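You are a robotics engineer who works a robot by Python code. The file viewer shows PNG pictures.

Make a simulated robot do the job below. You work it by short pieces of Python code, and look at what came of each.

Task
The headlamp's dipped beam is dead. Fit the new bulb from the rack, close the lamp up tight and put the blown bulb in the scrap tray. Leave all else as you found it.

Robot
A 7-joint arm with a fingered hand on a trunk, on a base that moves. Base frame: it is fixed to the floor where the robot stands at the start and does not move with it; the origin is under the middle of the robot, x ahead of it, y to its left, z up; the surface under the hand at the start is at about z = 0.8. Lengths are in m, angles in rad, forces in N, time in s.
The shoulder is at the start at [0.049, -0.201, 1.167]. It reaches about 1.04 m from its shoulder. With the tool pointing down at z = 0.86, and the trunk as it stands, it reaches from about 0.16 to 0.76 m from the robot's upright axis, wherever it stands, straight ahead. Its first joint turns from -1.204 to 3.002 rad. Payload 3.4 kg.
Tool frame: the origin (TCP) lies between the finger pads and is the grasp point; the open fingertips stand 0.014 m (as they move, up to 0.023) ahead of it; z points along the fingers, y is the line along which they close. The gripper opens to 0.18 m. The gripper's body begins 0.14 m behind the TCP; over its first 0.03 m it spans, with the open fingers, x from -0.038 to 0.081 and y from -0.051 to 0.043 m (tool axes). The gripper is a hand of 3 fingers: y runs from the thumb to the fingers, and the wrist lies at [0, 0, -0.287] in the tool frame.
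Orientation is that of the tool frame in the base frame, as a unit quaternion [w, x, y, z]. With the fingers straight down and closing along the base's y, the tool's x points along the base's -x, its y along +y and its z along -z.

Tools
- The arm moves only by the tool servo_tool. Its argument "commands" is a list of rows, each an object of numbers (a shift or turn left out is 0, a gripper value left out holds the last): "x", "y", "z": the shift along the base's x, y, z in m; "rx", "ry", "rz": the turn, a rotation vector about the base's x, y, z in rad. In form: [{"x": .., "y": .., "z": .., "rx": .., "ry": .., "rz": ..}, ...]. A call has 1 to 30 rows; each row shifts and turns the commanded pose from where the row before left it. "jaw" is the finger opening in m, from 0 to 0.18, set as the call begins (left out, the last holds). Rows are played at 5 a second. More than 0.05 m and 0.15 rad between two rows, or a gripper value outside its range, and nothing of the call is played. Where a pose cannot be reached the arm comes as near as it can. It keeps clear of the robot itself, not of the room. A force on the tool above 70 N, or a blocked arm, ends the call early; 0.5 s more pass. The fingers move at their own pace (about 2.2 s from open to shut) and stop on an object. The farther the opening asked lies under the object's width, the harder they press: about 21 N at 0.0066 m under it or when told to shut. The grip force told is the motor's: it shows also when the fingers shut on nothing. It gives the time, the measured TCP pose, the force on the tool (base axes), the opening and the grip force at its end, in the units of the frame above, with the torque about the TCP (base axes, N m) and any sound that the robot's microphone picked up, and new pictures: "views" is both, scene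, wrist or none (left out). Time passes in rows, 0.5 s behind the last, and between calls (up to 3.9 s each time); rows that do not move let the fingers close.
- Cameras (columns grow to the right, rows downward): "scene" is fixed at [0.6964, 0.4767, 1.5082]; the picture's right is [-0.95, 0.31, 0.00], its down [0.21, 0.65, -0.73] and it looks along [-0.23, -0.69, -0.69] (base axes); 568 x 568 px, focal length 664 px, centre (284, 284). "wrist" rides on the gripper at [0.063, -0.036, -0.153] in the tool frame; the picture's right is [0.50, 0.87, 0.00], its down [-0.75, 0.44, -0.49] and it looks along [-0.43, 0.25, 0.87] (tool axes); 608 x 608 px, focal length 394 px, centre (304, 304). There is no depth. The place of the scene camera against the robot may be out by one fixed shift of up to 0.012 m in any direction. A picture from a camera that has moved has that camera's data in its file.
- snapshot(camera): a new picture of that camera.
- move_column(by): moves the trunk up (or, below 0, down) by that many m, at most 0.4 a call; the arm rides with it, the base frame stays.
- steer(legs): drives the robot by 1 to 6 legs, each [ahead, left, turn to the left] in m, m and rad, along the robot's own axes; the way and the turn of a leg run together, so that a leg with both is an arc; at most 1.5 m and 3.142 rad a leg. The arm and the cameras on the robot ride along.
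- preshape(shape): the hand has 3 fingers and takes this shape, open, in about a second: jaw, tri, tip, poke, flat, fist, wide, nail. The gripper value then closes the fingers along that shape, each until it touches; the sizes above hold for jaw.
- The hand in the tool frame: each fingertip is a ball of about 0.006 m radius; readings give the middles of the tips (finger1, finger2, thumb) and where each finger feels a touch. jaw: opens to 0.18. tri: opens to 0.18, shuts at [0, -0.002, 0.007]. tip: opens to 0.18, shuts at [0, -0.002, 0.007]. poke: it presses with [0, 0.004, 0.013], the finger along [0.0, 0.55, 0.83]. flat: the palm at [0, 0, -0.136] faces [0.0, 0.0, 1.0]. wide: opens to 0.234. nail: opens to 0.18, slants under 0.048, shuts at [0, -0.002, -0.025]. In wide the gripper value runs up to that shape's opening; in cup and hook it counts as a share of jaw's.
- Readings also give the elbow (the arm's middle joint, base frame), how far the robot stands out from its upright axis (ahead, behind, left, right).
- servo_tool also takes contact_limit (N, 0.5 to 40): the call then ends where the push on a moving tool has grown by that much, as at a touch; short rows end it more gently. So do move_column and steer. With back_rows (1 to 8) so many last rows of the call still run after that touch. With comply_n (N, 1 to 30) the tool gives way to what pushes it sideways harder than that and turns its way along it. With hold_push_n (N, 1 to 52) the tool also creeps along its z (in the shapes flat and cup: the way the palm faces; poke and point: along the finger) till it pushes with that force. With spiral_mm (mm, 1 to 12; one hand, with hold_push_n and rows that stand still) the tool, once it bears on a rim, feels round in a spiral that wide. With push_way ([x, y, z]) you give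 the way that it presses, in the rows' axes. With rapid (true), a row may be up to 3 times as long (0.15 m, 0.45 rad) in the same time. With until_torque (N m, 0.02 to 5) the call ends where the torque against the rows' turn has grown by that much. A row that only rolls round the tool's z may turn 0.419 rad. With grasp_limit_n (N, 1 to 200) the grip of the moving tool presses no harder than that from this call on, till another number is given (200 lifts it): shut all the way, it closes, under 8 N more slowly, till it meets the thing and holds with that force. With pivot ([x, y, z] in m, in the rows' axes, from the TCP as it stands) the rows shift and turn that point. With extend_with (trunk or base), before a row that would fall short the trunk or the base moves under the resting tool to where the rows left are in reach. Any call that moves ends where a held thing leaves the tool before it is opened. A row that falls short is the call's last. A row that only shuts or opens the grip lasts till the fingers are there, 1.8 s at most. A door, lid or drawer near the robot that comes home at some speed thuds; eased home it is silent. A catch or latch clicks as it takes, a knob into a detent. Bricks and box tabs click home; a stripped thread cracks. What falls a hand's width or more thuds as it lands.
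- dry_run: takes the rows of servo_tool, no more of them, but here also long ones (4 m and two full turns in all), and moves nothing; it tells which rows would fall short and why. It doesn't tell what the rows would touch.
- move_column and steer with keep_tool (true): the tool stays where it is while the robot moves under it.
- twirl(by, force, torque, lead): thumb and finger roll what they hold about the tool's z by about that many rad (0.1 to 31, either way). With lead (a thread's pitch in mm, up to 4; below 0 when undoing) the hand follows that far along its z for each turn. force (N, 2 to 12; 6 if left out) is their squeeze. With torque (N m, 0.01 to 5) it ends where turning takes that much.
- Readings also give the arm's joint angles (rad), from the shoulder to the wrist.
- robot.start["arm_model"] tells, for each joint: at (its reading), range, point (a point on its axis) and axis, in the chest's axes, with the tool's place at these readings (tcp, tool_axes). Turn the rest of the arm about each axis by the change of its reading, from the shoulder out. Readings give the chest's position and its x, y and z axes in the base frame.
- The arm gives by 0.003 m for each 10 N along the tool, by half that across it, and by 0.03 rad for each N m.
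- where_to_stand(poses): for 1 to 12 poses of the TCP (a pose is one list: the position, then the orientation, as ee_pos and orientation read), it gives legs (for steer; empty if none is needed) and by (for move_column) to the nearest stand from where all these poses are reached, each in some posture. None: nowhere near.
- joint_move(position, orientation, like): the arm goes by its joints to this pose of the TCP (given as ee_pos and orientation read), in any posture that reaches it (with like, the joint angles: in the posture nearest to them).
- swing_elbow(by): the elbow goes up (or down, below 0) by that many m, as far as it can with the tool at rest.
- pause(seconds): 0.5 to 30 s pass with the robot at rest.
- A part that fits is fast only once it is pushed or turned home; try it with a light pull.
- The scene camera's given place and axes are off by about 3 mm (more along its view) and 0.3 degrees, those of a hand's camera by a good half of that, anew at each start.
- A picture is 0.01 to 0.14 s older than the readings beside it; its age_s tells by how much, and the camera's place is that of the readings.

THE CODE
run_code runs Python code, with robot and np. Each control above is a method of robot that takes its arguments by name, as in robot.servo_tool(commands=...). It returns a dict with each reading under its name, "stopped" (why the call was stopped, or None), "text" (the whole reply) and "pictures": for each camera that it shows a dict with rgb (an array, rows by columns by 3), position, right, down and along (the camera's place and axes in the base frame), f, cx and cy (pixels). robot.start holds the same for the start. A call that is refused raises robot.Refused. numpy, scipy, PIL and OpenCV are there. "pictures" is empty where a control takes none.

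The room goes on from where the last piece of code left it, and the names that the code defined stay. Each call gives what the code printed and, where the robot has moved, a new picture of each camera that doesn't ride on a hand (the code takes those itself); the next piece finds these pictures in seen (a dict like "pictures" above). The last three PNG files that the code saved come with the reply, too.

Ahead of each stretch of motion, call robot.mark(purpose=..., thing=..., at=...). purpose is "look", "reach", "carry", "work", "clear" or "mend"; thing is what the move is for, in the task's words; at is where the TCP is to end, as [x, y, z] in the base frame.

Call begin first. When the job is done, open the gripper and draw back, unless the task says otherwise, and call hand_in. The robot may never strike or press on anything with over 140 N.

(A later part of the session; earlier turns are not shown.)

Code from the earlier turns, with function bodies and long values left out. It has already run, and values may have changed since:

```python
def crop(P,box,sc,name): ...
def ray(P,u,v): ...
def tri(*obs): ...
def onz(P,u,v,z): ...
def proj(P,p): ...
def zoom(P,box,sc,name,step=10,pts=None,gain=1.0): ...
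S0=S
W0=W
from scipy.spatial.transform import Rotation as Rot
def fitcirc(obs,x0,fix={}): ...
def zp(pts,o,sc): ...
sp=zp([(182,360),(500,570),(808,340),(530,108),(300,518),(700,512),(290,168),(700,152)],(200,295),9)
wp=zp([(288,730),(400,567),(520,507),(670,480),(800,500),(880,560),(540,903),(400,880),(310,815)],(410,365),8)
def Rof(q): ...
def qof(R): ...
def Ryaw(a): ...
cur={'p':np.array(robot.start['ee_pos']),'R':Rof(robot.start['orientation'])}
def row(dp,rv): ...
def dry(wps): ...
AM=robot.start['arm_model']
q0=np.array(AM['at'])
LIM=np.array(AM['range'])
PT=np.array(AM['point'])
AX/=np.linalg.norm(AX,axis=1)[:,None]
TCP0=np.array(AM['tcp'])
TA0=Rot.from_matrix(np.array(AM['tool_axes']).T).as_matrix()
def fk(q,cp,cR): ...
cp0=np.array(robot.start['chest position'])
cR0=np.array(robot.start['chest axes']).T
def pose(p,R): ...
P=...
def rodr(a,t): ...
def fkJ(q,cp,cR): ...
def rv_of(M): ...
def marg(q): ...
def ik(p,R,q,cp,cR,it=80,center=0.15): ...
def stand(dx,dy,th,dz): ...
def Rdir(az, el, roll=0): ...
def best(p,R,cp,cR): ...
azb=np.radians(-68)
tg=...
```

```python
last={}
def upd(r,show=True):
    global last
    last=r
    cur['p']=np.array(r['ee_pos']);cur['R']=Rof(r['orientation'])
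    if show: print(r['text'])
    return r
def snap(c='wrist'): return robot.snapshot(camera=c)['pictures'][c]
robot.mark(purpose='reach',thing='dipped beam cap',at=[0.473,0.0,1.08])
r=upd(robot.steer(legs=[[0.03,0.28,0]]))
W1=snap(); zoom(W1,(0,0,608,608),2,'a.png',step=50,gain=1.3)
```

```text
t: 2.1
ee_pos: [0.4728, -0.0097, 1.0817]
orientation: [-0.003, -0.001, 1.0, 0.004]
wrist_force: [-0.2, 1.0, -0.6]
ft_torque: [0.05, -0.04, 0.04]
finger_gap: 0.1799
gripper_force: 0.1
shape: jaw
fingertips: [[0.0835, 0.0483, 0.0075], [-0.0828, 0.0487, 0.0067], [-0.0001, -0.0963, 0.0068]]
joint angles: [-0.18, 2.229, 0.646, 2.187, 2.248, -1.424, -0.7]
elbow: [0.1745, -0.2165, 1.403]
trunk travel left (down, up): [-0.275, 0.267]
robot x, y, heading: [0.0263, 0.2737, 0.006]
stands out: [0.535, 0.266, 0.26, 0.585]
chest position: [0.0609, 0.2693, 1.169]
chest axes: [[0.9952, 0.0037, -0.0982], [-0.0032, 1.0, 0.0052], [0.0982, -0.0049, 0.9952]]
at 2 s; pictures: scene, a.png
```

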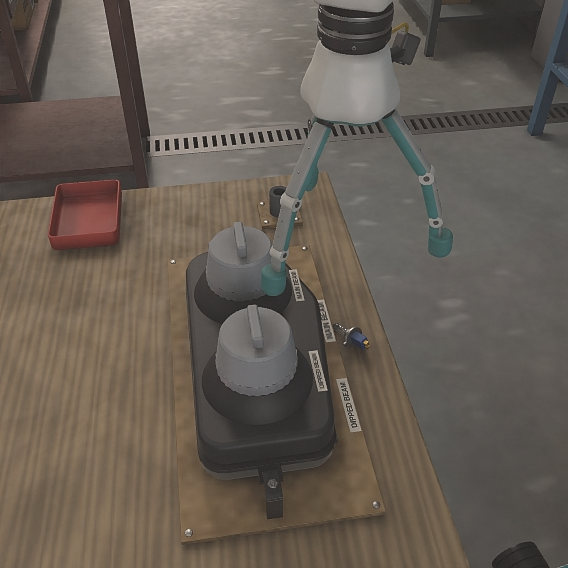

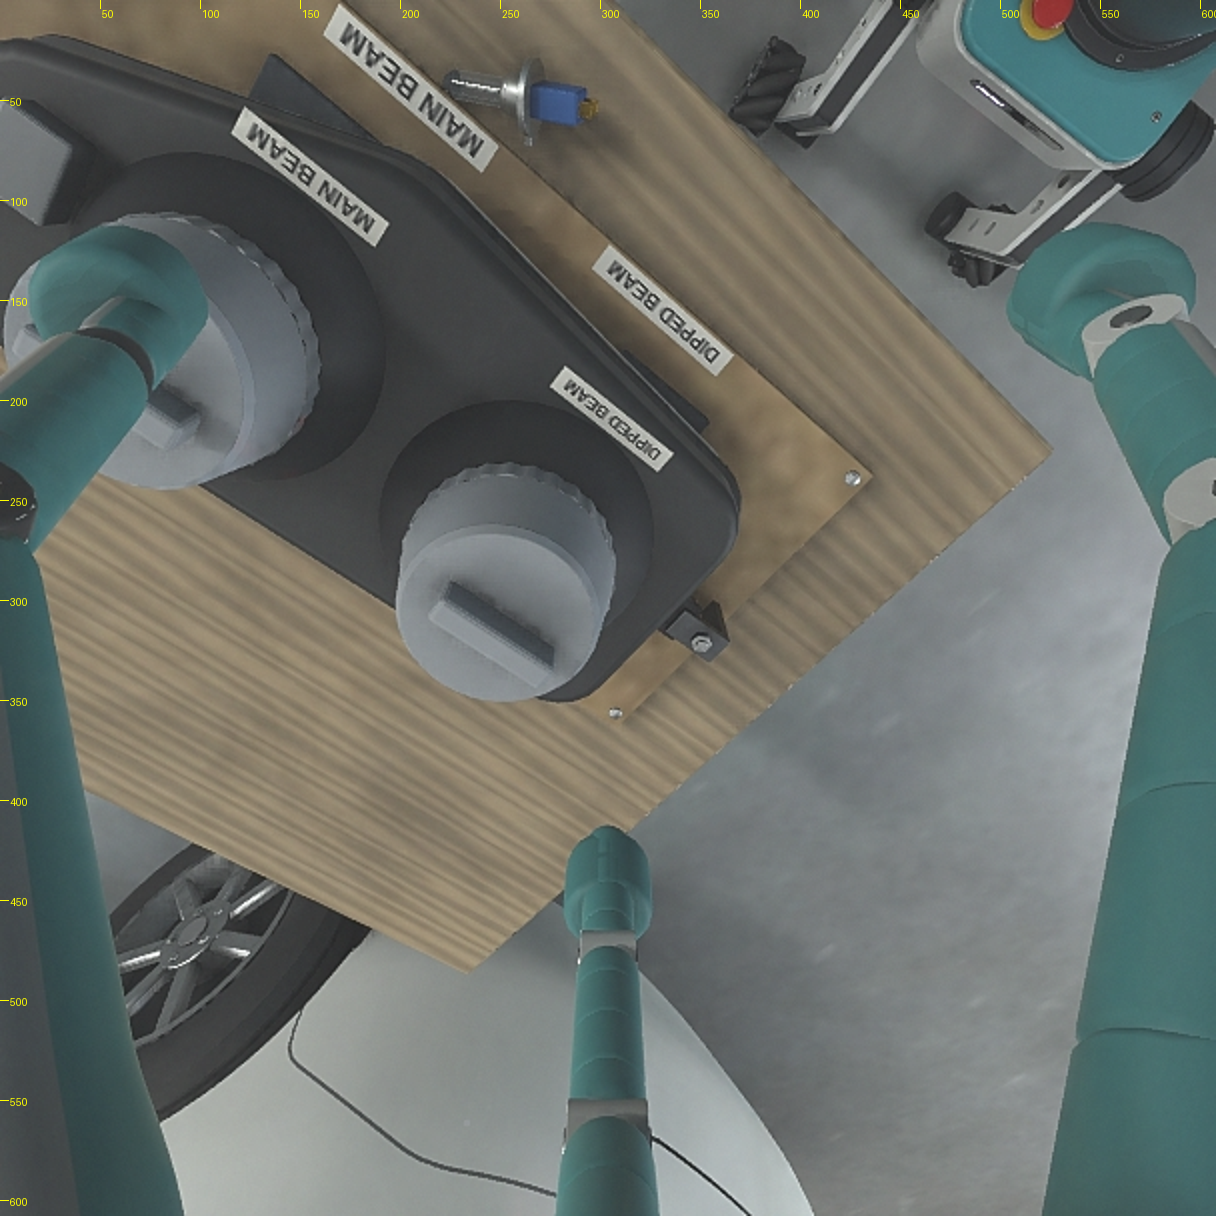

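```python
zoom(W1,(190,222,320,357),8,'a.png',gain=1.5)
zoom(W1,(215,20,305,80),12,'b.png',gain=1.5)
S1=snap('scene'); zoom(S1,(250,60,470,310),4,'c.png',gain=1.3)
print({k:v for k,v in W1.items() if k!='rgb'})
```

```text
{'position': array([ 0.4105, -0.0463,  1.234 ]), 'right': array([-0.5045,  0.8634,  0.007 ]), 'down': array([0.7529, 0.4359, 0.493 ]), 'along': array([ 0.4227,  0.254 , -0.8699]), 'f': 393.9, 'cx': 304.0, 'cy': 304.0, 'age_s': 0.046}
at 2 s; pictures: a.png, b.png, c.png
```

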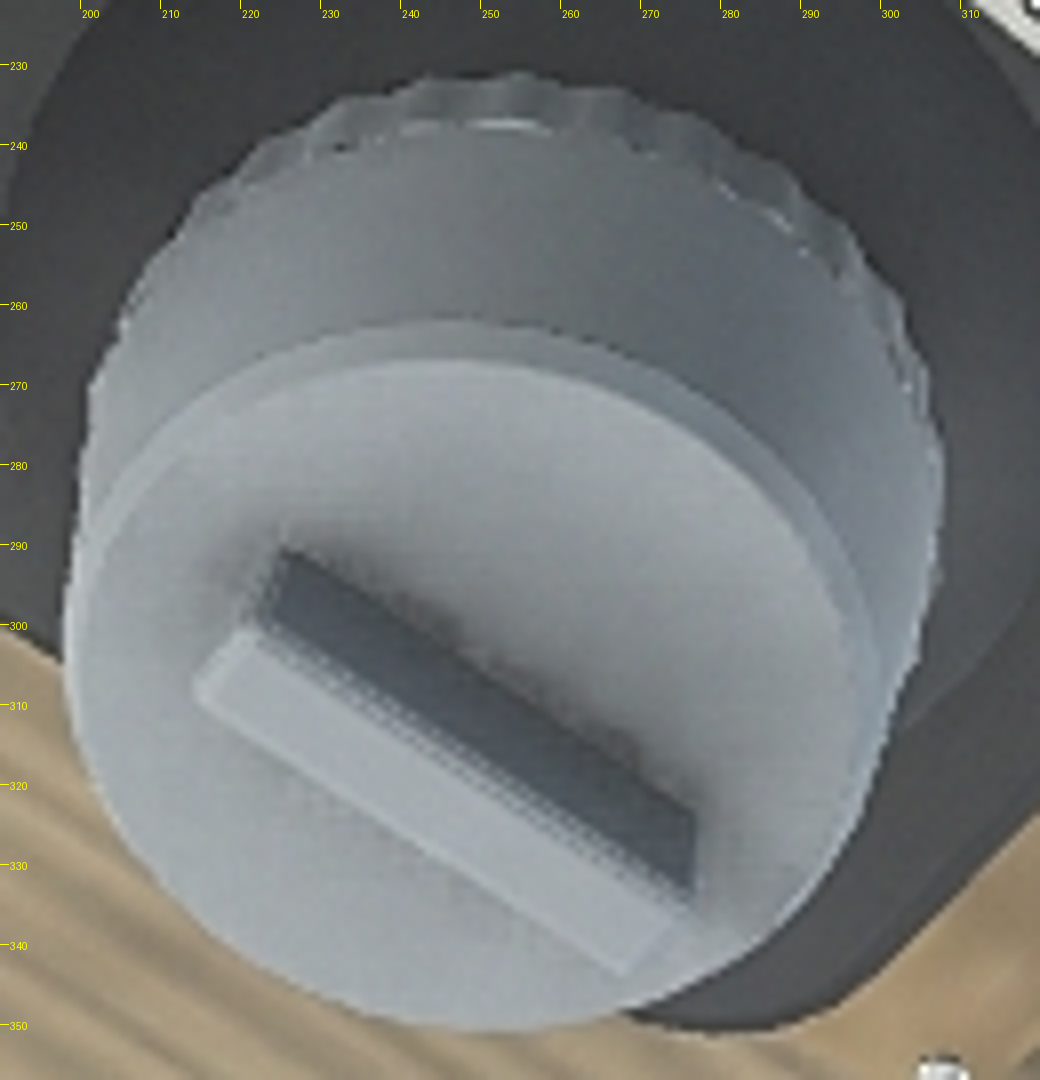

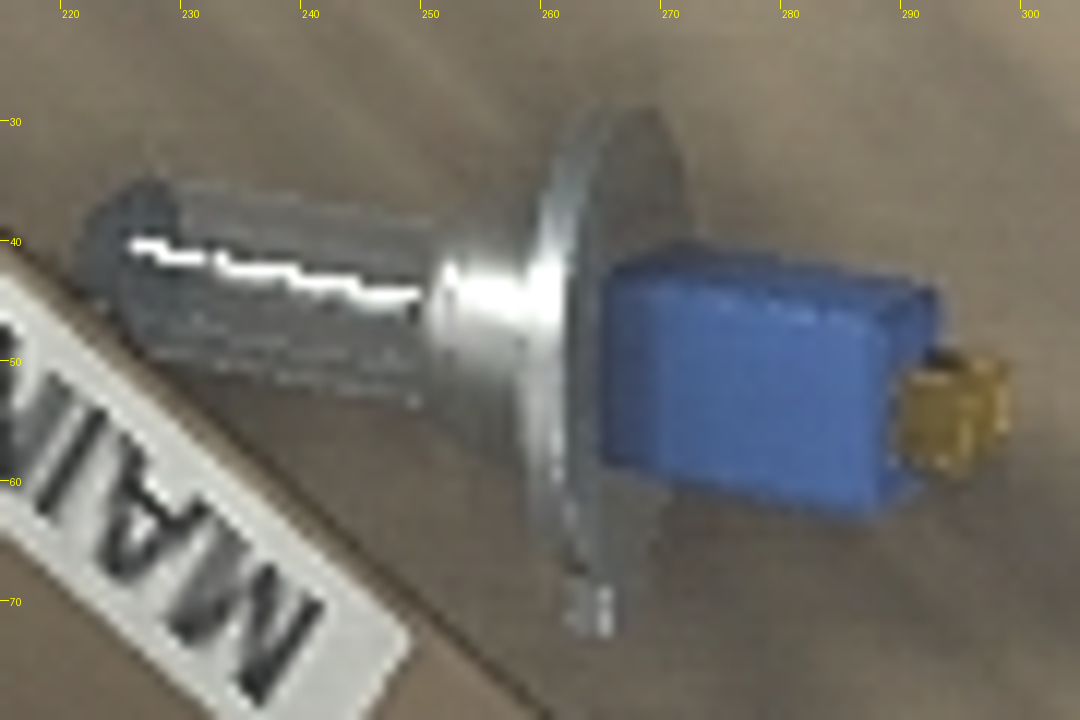

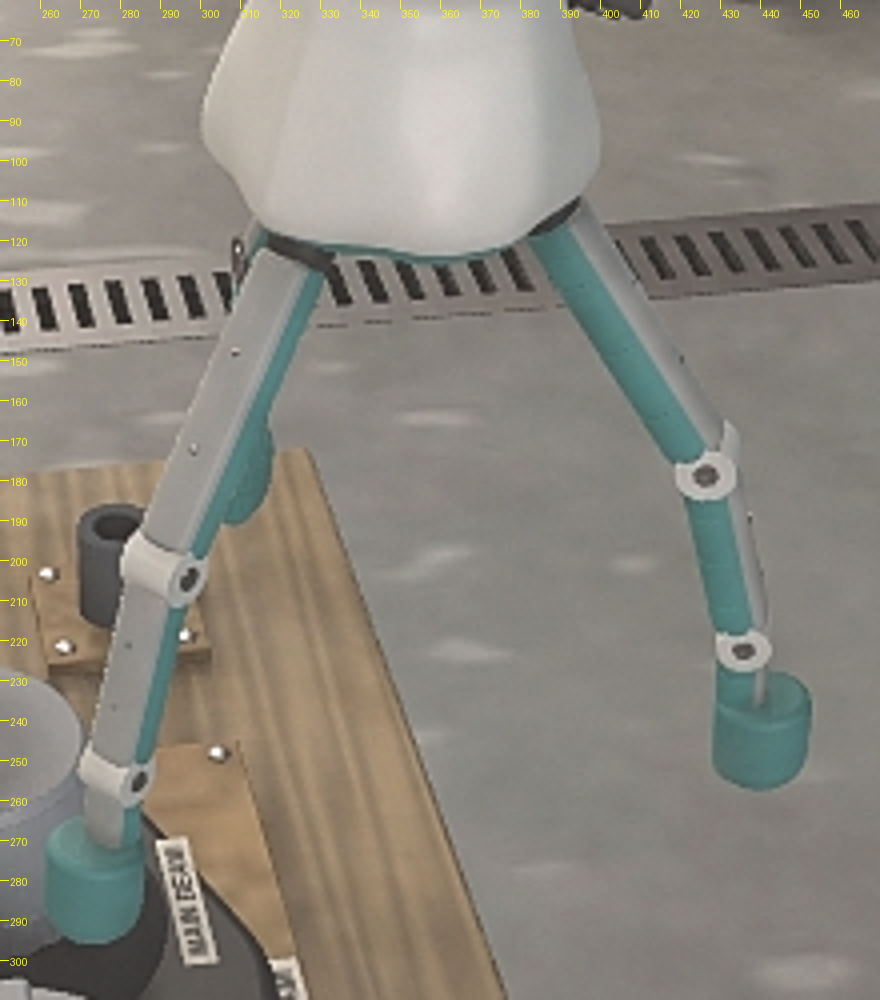

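```python
wp1=zp([(88,620),(130,510),(250,405),(440,358),(600,385),(750,480),(850,650),(852,800),(760,940),(500,1030),(300,990),(140,870),(85,740)],(190,222),8)
print(fitcirc([(W1,wp1),(W0,wp)],[.57,0,.965,.035]))
print(fitcirc([(W1,wp1),(S0,sp)],[.57,0,.965,.035]))
for z in (.965,.97): print(fitcirc([(W1,wp1)],[.57,0,.965,.035],{'z':z}))
b1=[onz(W1,*p,.984) for p in zp([(195,690),(245,632),(690,915),(627,975)],(190,222),8)]
print(np.array(b1),np.mean(b1,0))
print('tip',tri((W0,436.5,217.5),(W1,221.5,41.5)))
print('tab',tri((W0,469,240),(W1,264.3,71.5)), tri((W0,469,240),(W1,264.3,71.5),(S0,344.5,343.5)))
print('board screw',tri((W1,426,239),(S0,376,504)),tri((W1,307.5,356.5),(S0,188.5,533)))
for uv in [(526,225),(235,486),(311,5)]: print('table',onz(W1,*uv,.8))
print(dry([((.566,-.004,1.01),Ryaw(-1.0)),((.566,-.004,.945),Ryaw(-1.0)),((.566,-.004,.945),Ryaw(0.5)),((.566,-.004,.945),Ryaw(2.0))])['text'])
```

```text
(array([ 0.5662, -0.0026,  0.9685,  0.038 ]), np.float64(0.0014772060757737501))
(array([ 0.569 , -0.0033,  0.9673,  0.0384]), np.float64(0.0029094318147663625))
(array([ 0.5691, -0.0021,  0.965 ,  0.0386]), np.float64(0.0006399849784974529))
(array([ 0.5662, -0.0029,  0.97  ,  0.0379]), np.float64(0.0006280893569474699))
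[[ 0.568  -0.0283  0.984 ]
 [ 0.5601 -0.0269  0.984 ]
 [ 0.5672  0.0227  0.984 ]
 [ 0.5764  0.0207  0.984 ]] [ 0.5679 -0.003   0.984 ]
tip (array([ 0.4194, -0.1237,  0.8065]), [0.0006, 0.0006])
tab (array([ 0.4205, -0.0789,  0.8142]), [0.0006, 0.0006]) (array([ 0.4217, -0.0795,  0.8143]), [0.0019, 0.0009, 0.0028])
board screw (array([0.4768, 0.1532, 0.8097]), [0.0031, 0.0031]) (array([0.6868, 0.1212, 0.8097]), [0.0028, 0.0028])
table [0.4048 0.2475 0.8   ]
table [0.99   0.1589 0.8   ]
table [ 0.3555 -0.0678  0.8   ]
every row is in reach
fingertips at the last pose, as now bent (base frame): [[0.555, -0.095, 0.938], [0.486, 0.056, 0.938], [0.652, 0.041, 0.939]]
at 2 s; pictures: scene
```

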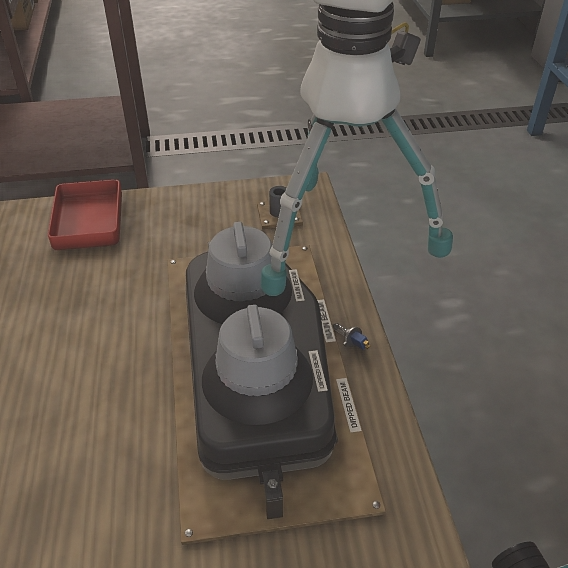

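```python
from scipy.spatial.transform import Slerp
def mkrows(wps,vmax=0.04,wmax=0.13,p=None,R=None,ease=True):
    p=cur['p'] if p is None else p;R=cur['R'] if R is None else R
    Ps=[np.array(p,float)]+[np.array(w[0],float) for w in wps];Rs=[R]+[w[1] for w in wps]
    L=[max(np.linalg.norm(Ps[i+1]-Ps[i])/vmax,(Rs[i+1]*Rs[i].inv()).magnitude()/wmax,1e-6) for i in range(len(wps))]
    s=np.r_[0,np.cumsum(L)];T=s[-1]
    n=max(1,int(np.ceil(T)))
    if ease and T>1.5:
        n=int(np.ceil(T+1));w=np.ones(n);w[0]=w[-1]=0.5
    else: w=np.ones(n)
    ts=np.r_[0,np.cumsum(w)]/w.sum()*T;ts=np.clip(ts,0,T)
    sl=Slerp(s,Rot.concatenate(Rs));PP=np.array([np.interp(ts,s,[q[k] for q in Ps]) for k in range(3)]).T;RR=sl(ts)
    return [row(PP[i+1]-PP[i],(RR[i+1]*RR[i].inv()).as_rotvec()) for i in range(n)]
def brief(r):
    R=Rof(r['orientation']).as_matrix()
    print('t',r['t'],'stop:',r['stopped'],'pos',r['ee_pos'],'z',R[:,2].round(3),'yaw %.3f'%np.arctan2(-R[1,0],-R[0,0]),'F',r['wrist_force'],'T',r['ft_torque'],'gap',r['finger_gap'],'grip',r['gripper_force'],'q',r['joint angles'])
    known=('t:','ee_pos','orientation','wrist_force','ft_torque','finger_gap','gripper_force','shape','joint angles','elbow','trunk travel','robot x','stands out','chest')
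    for l in r['text'].split('\n'):
        if not l.startswith(known): print('   ',l)
def go(wps,vmax=0.04,wmax=0.13,ease=True,extra=[],**kw):
    rows=mkrows(wps,vmax,wmax,ease=ease)+extra
    assert len(rows)<=30,len(rows)
    r=upd(robot.servo_tool(commands=rows,**kw),False);brief(r);return r
def sv(rows,**kw):
    r=upd(robot.servo_tool(commands=rows,**kw),False);brief(r);return r
C=np.array([0.5668,-0.0026])
robot.mark(purpose='reach',thing='dipped beam cap',at=[*C,0.948])
r=go([((.54,-.004,1.045),Ryaw(-0.7)),((*C,1.012),Ryaw(-1.0))],jaw=0.115)
W2=snap(); 
ring=[(C[0]+.038*np.cos(a),C[1]+.038*np.sin(a),.9685) for a in np.arange(0,6.28,.2)]
zoom(W2,(150,120,460,430),4,'a.png',step=20,gain=1.4,pts=ring)
```

```text
t 5.1 stop: None pos [0.5647, 0.0024, 1.0135] z [-0.003 -0.01  -1.   ] yaw -0.997 F [-0.6, 0.4, 0.6] T [-0.01, 0.0, 0.03] gap 0.1163 grip 0.1 q [-0.501, 2.36, 0.698, 1.995, 2.126, -1.285, 0.262]
    fingertips: [[0.0551, 0.0316, 0.0079], [-0.0555, 0.0322, 0.0071], [-0.0005, -0.0627, 0.0091]]
    joints allow a turn about the tool's z of: [2.793, -3.316]
at 5 s; pictures: scene, a.png
```

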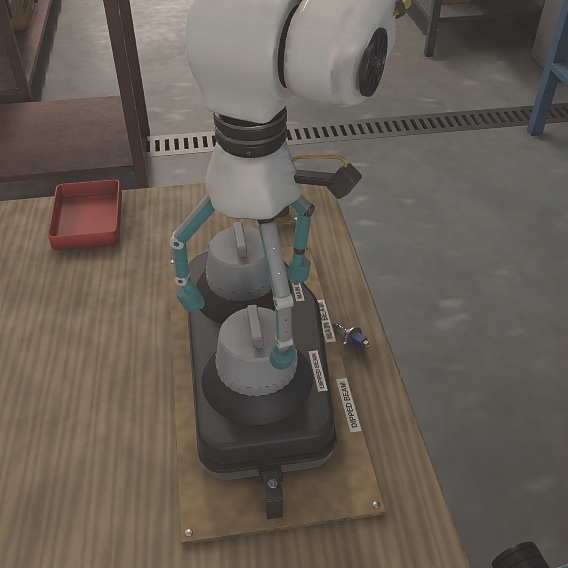

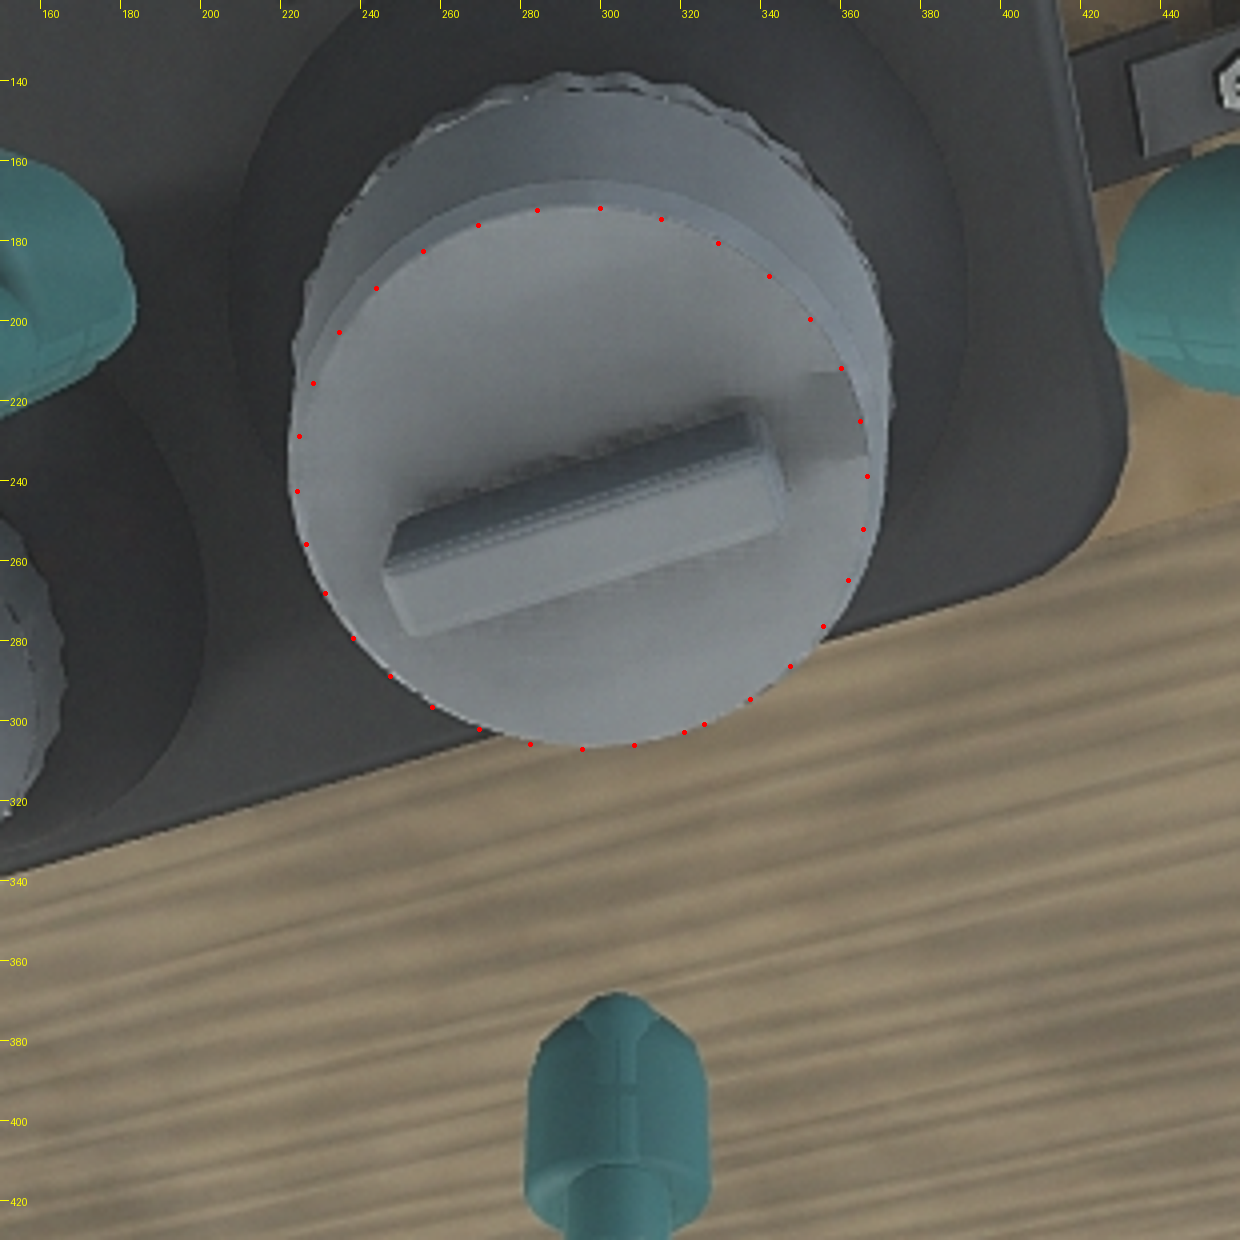

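```python
print(W2['position'], cur['p']+cur['R'].apply([0.063,-0.036,-0.153]))
r=upd(robot.pause(seconds=0.5))
wp2_=zp([(297,490),(335,335),(475,222),(600,206),(720,240),(843,368),(868,476),(850,585),(755,697),(583,746),(430,705),(322,595)],(150,120),4)
print(fitcirc([(W2,wp2_),(W1,wp1),(W0,wp)],[.57,0,.965,.035]))
print(fitcirc([(W2,wp2_)],[.57,0,.965,.035],{'z':.9685}))
```

```text
[0.5018 0.038  1.167 ] [0.5007 0.0373 1.1664]
t: 5.6
ee_pos: [0.5648, 0.0024, 1.0136]
orientation: [0.001, 0.478, 0.878, -0.005]
wrist_force: [-0.1, -0.9, -0.7]
mean force: [-0.13, 0.18, 0.02]
ft_torque: [-0.03, -0.01, 0.01]
finger_gap: 0.1163
gripper_force: 0.0
shape: jaw
fingertips: [[0.0551, 0.0316, 0.0079], [-0.0555, 0.0322, 0.0071], [-0.0005, -0.0627, 0.0091]]
joint angles: [-0.501, 2.36, 0.7, 1.995, 2.126, -1.285, 0.262]
elbow: [0.261, -0.1836, 1.3925]
trunk travel left (down, up): [-0.275, 0.267]
robot x, y, heading: [0.0263, 0.2739, 0.006]
stands out: [0.617, 0.266, 0.259, 0.55]
chest position: [0.0619, 0.2709, 1.1697]
chest axes: [[0.9951, 0.0036, -0.0993], [-0.0032, 1.0, 0.0046], [0.0993, -0.0042, 0.995]]
(array([ 0.5664, -0.0025,  0.9684,  0.0381]), np.float64(0.0013749308364532295))
(array([ 0.5666, -0.0025,  0.9685,  0.0382]), np.float64(0.0004521081363034682))
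at 6 s; pictures: scene
```

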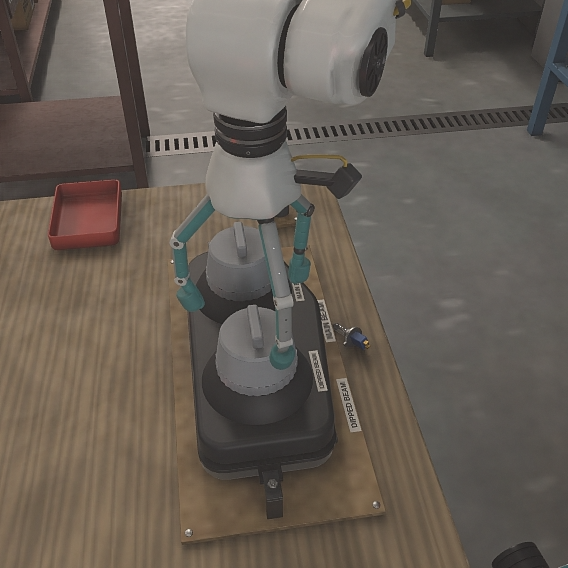

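```python
C=np.array([0.5665,-0.0025])
r=go([((*C,0.985),Ryaw(-1.0)),((*C,0.948),Ryaw(-1.0))],vmax=0.022,jaw=0.108)
W3=snap(); zoom(W3,(0,0,608,608),2,'a.png',step=50,gain=1.4)
S2=snap('scene'); zoom(S2,(160,230,350,430),5,'b.png',gain=1.3)
```

```text
t 7.2 stop: None pos [0.568, -0.0016, 0.9469] z [-0.004  0.    -1.   ] yaw -1.008 F [-0.7, -0.2, 0.2] T [0.0, 0.0, 0.03] gap 0.1085 grip 0.0 q [-0.59, 2.344, 0.637, 2.044, 2.019, -1.154, 0.304]
    fingertips: [[0.0521, 0.0297, 0.0067], [-0.0526, 0.0291, 0.0078], [-0.0002, -0.0599, 0.0077]]
    joints allow a turn about the tool's z of: [2.793, -3.316]
at 7 s; pictures: scene, a.png, b.png
```

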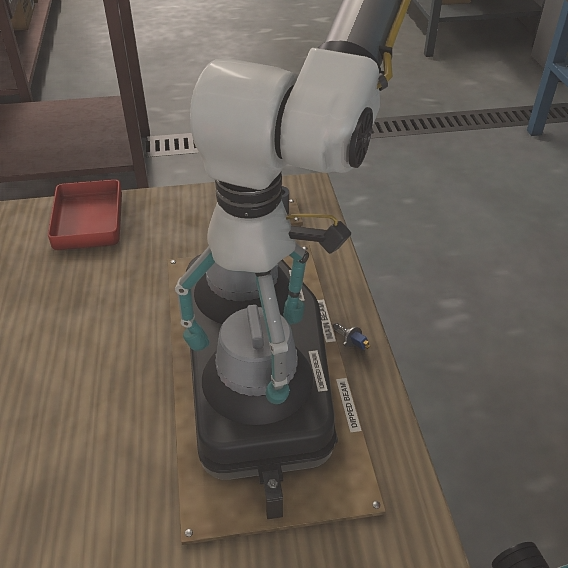

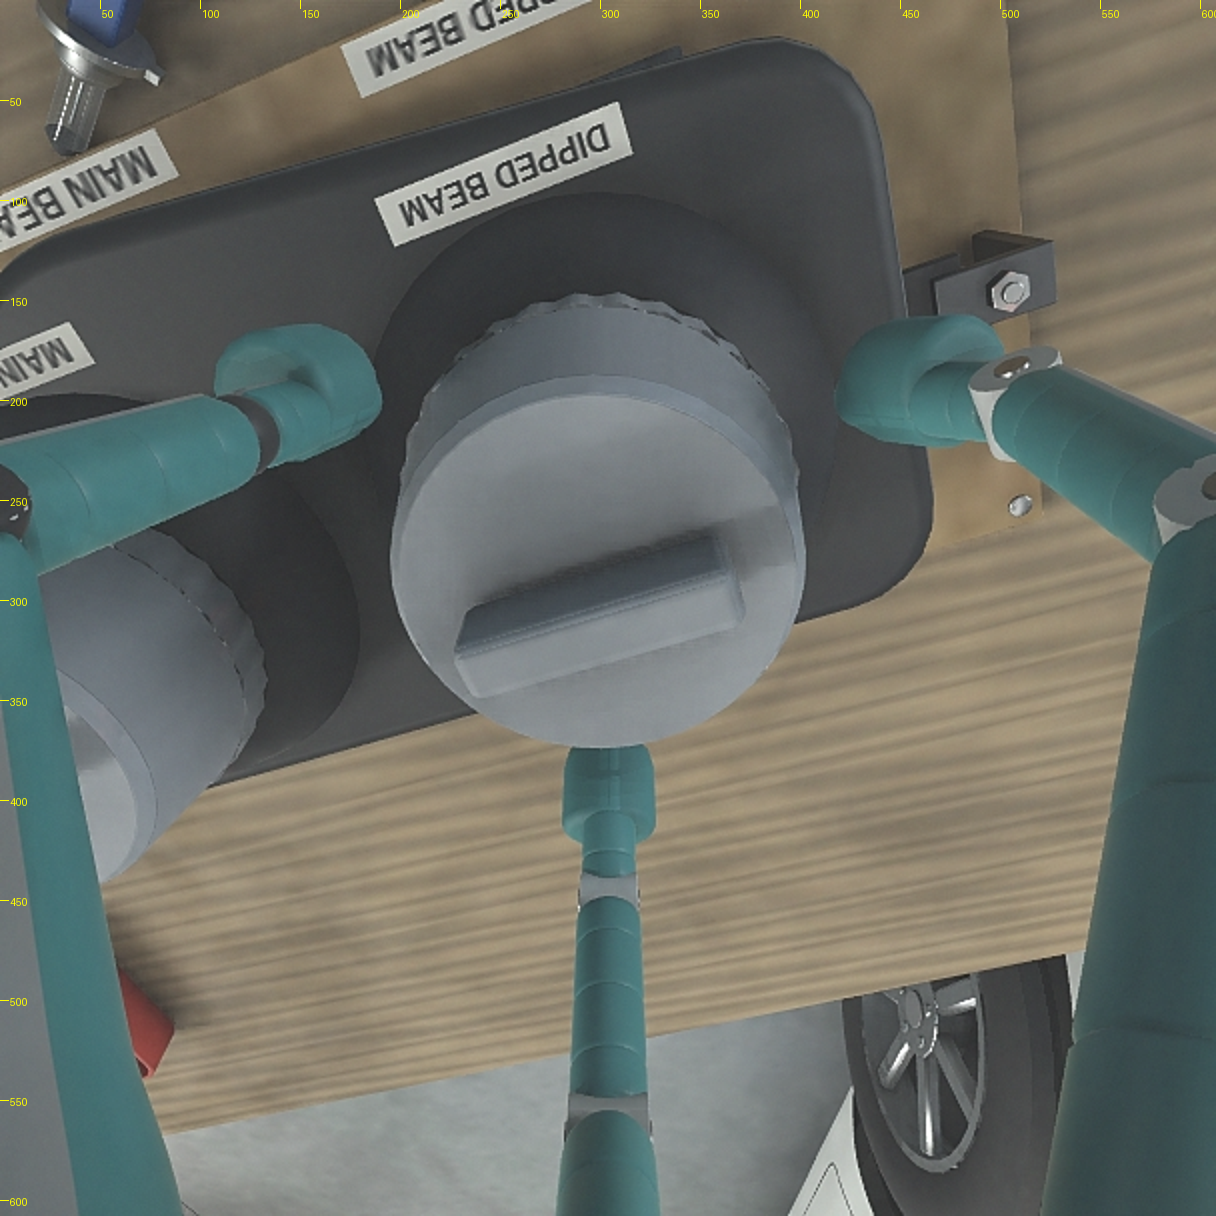

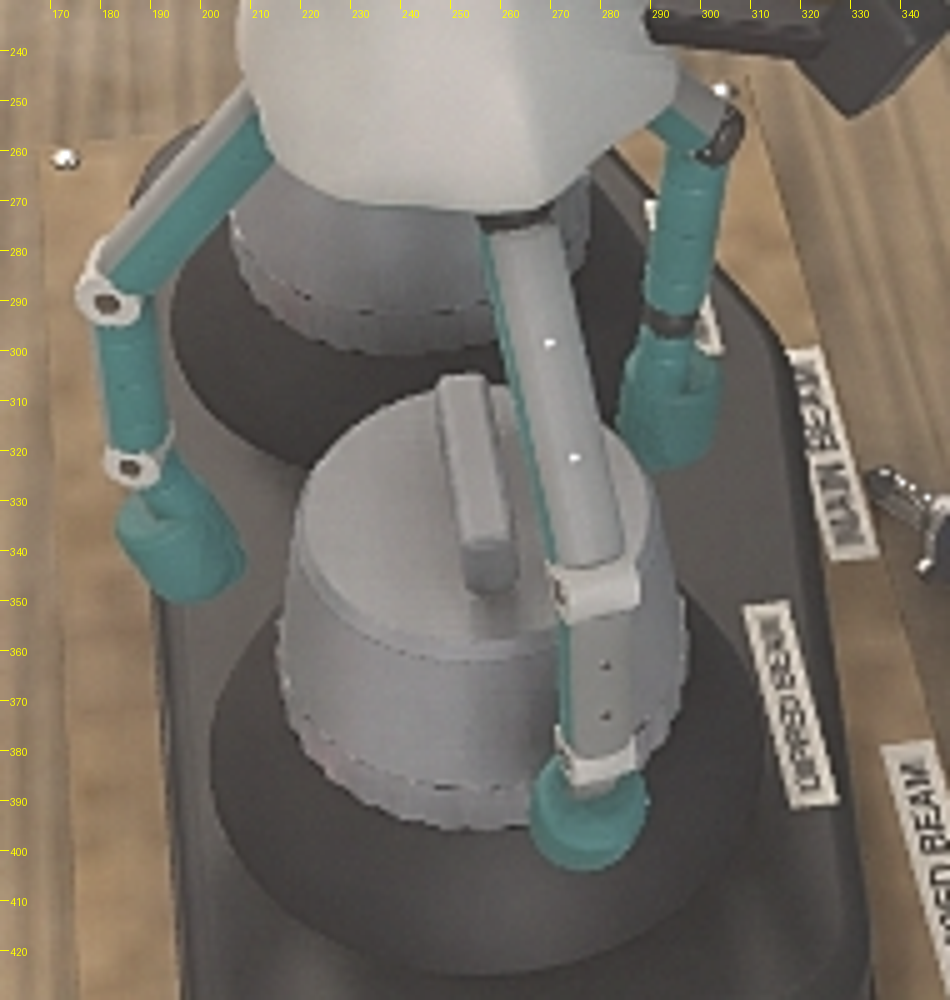

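```python
robot.mark(purpose='work',thing='dipped beam cap',at=[*C,0.947])
Z=row([0,0,0],[0,0,0])
r=sv([row([-0.0012,-0.0008,0],[0,0,0]),Z,Z,Z],jaw=0.07)
W4=snap(); zoom(W4,(0,0,608,608),2,'a.png',step=50,gain=1.4)
```

```text
t 8.3 stop: None pos [0.5661, -0.0051, 0.9468] z [ 0.  0. -1.] yaw -1.003 F [0.4, -0.8, 0.1] T [-0.02, -0.07, 0.01] gap 0.0781 grip 21.0 q [-0.583, 2.337, 0.632, 2.053, 2.016, -1.154, 0.305]
    mean force: [0.09, -0.79, 0.36]
    fingertips: [[0.0391, 0.0228, 0.0066], [-0.0406, 0.0238, 0.007], [0.0007, -0.044, 0.0063]]
    touch: [[0.0369, 0.0206, 0.0074], [-0.038, 0.0219, 0.0082], [-0.0002, -0.0415, 0.0071]]
    joints allow a turn about the tool's z of: [2.793, -3.316]
at 8 s; pictures: scene, a.png
```

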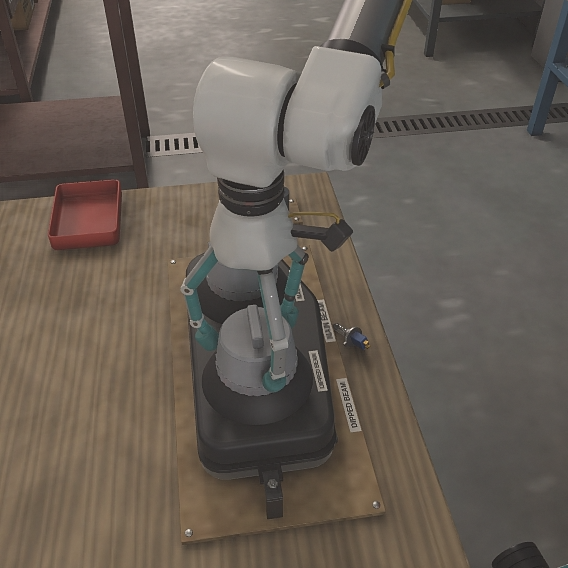

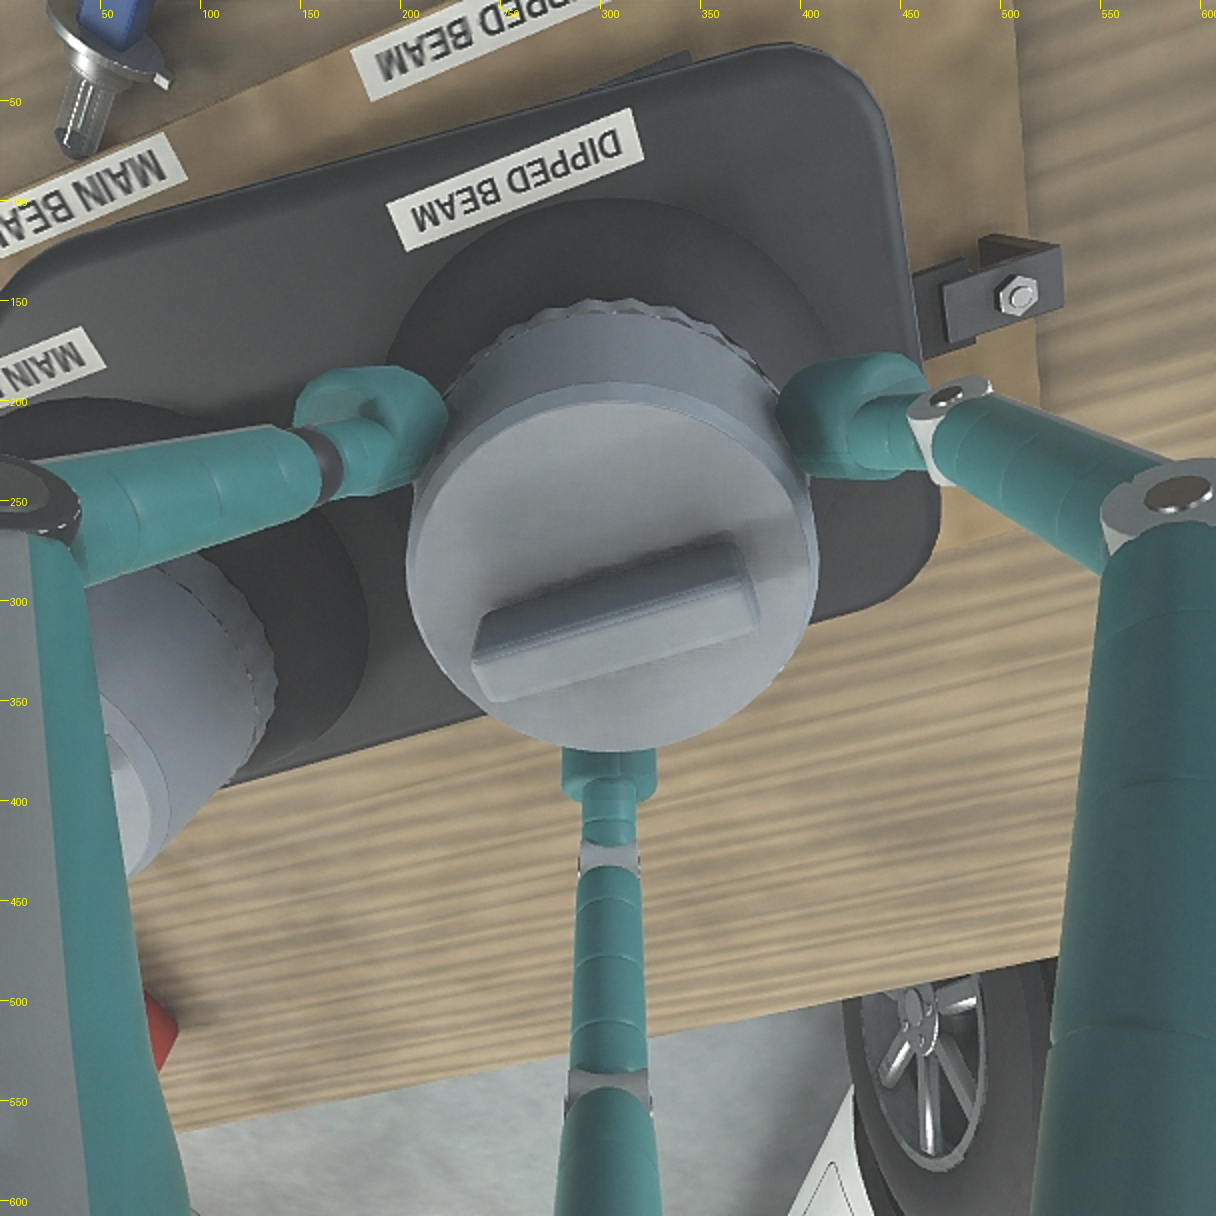

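```python
capgrip=dict(p=cur['p'].copy(),R=cur['R'])
r=sv([row([0,0,0],[0,0,0.07])]*10,until_torque=1.2)
W5=snap(); zoom(W5,(0,0,608,608),2,'a.png',step=50,gain=1.4)
```

```text
t 11.2 stop: None pos [0.5665, -0.0033, 0.948] z [-0.001  0.006 -1.   ] yaw -0.303 F [-0.5, -4.3, 0.5] T [-0.01, 0.01, -0.07] gap 0.0787 grip 21.3 q [-0.637, 2.286, 0.716, 2.049, 1.972, -1.216, -0.372]
    fingertips: [[0.04, 0.0224, 0.0072], [-0.04, 0.0232, 0.0072], [0.0, -0.0445, 0.0059]]
    touch: [[0.037, 0.0201, 0.0065], [-0.0378, 0.0219, 0.0086], [-0.0001, -0.0421, 0.0074]]
    joints allow a turn about the tool's z of: [3.491, -2.618]
at 11 s; pictures: scene, a.png
```

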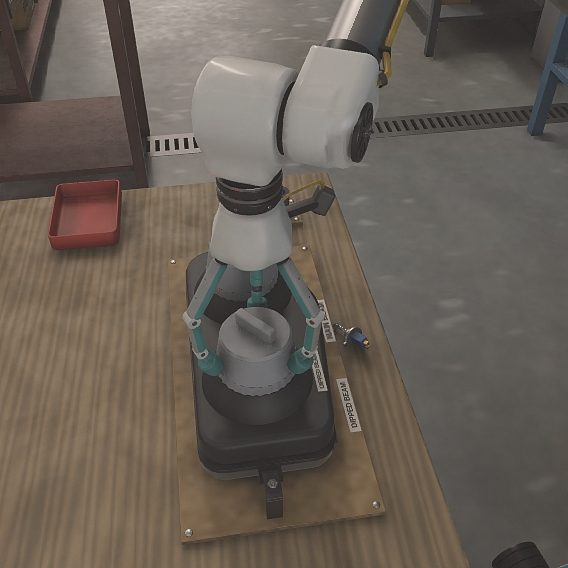

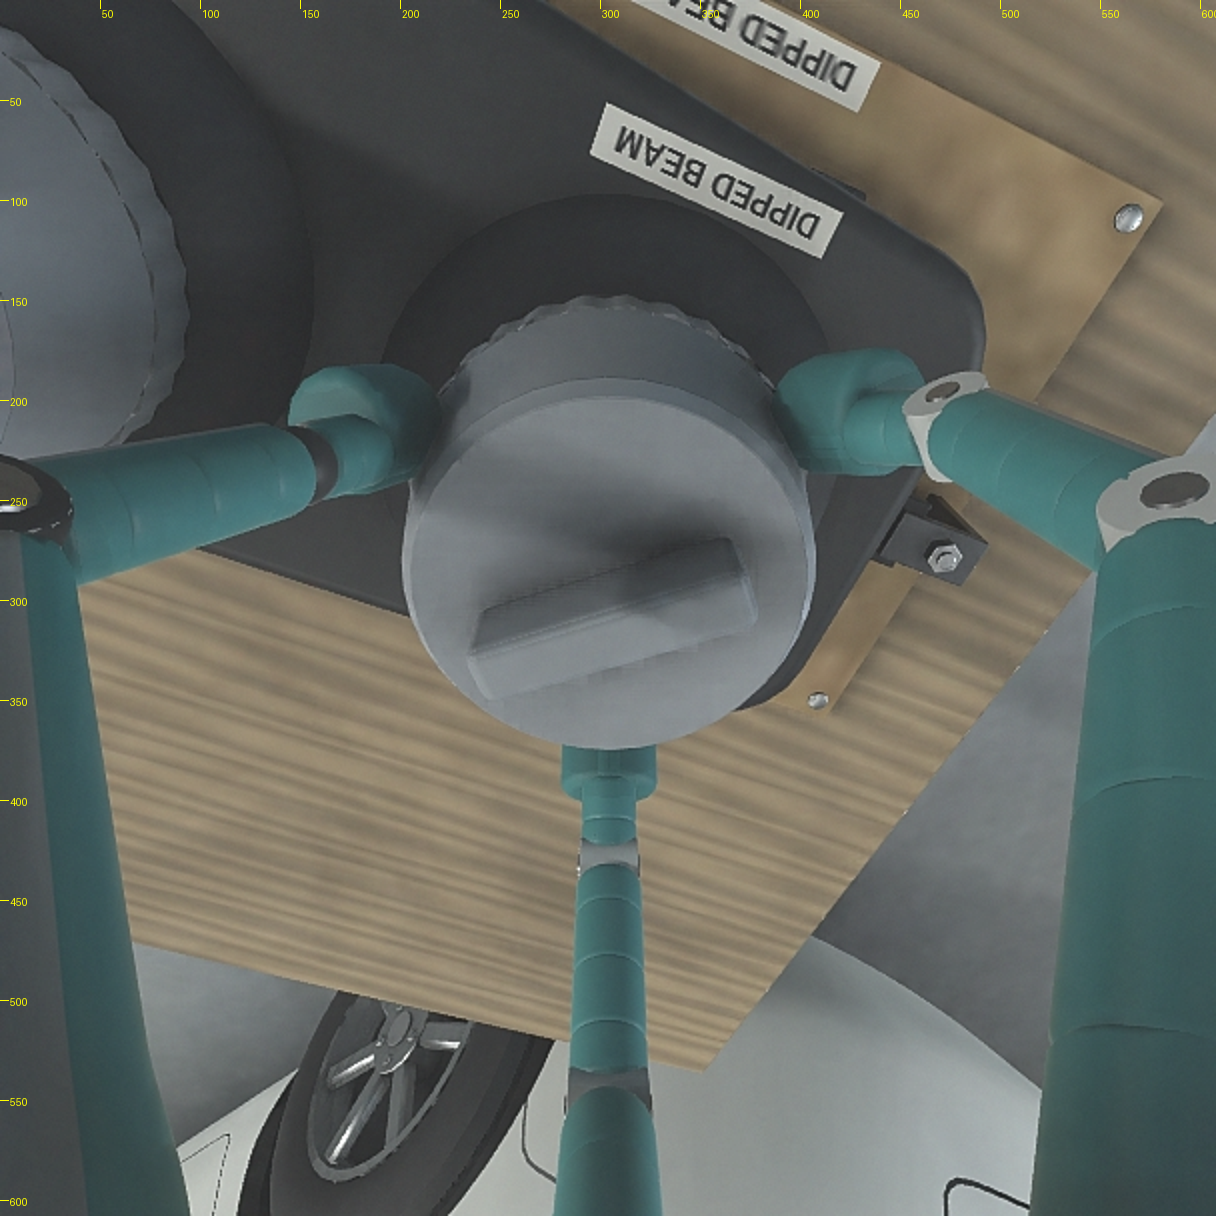

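```python
r=sv([row([0,-0.0001,0.0002],[0,0,0.1])]*10,until_torque=0.5)
W6=snap(); zoom(W6,(0,0,608,608),1,'a.png',step=50,gain=1.4)
```

```text
t 13.6 stop: None pos [0.5675, -0.005, 0.95] z [-0.01   0.003 -1.   ] yaw 0.698 F [3.4, -0.1, -0.7] T [0.04, -0.01, -0.04] gap 0.0786 grip 20.9 q [-0.717, 2.231, 0.826, 2.047, 1.925, -1.297, -1.349]
    fingertips: [[0.0386, 0.0217, 0.0068], [-0.0411, 0.0232, 0.0069], [0.0, -0.0445, 0.0059]]
    touch: [[0.0367, 0.0206, 0.0072], [-0.0373, 0.0215, 0.0082], [-0.0004, -0.0416, 0.0071]]
    joints allow a turn about the tool's z of: [4.538, -1.571]
at 14 s; pictures: scene, a.png
```

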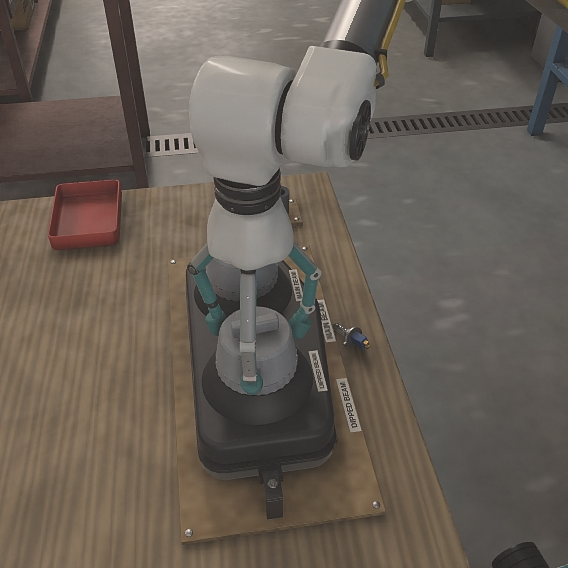

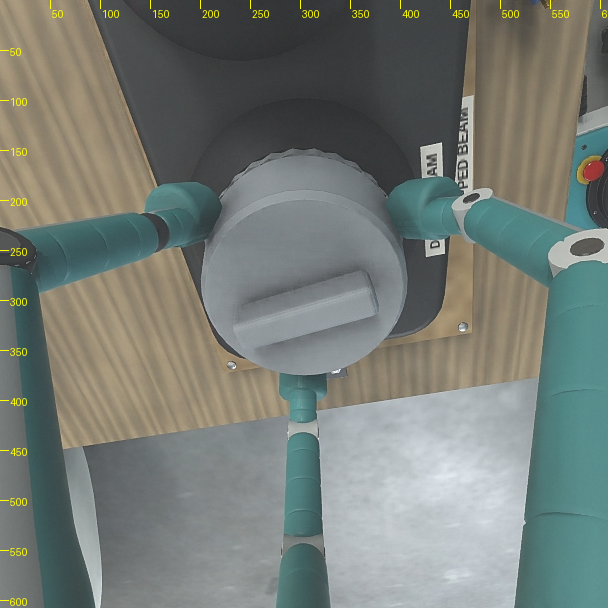

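```python
r=sv([row([-0.0002,0,0.002],[0,0,0])]*4,contact_limit=5)
W7=snap(); zoom(W7,(0,0,608,608),1,'a.png',step=50,gain=1.4)
S3=snap('scene'); zoom(S3,(200,295,315,410),8,'b.png',gain=1.4)
```

```text
t 14.8 stop: stopped in row 4: the force on the tool changed by as much as was asked; the commanded pose now lies on the row's line, as far along as the tool got pos [0.5675, -0.005, 0.9501] z [-0.01  -0.002 -1.   ] yaw 0.700 F [2.6, -1.3, -2.3] T [0.0, -0.03, -0.06] gap 0.0786 grip 20.9 q [-0.716, 2.232, 0.826, 2.047, 1.927, -1.297, -1.349]
    fingertips: [[0.0386, 0.0217, 0.0068], [-0.0411, 0.0232, 0.0069], [0.0, -0.0445, 0.0059]]
    touch: [[0.0366, 0.0209, 0.0074], [-0.0381, 0.021, 0.0076], [0.0004, -0.0424, 0.0069]]
    joints allow a turn about the tool's z of: [4.538, -1.571]
    stopped in row 4: the force on the tool changed by as much as was asked; the commanded pose now lies on the row's line, as far along as the tool got
at 15 s; pictures: scene, a.png, b.png
```

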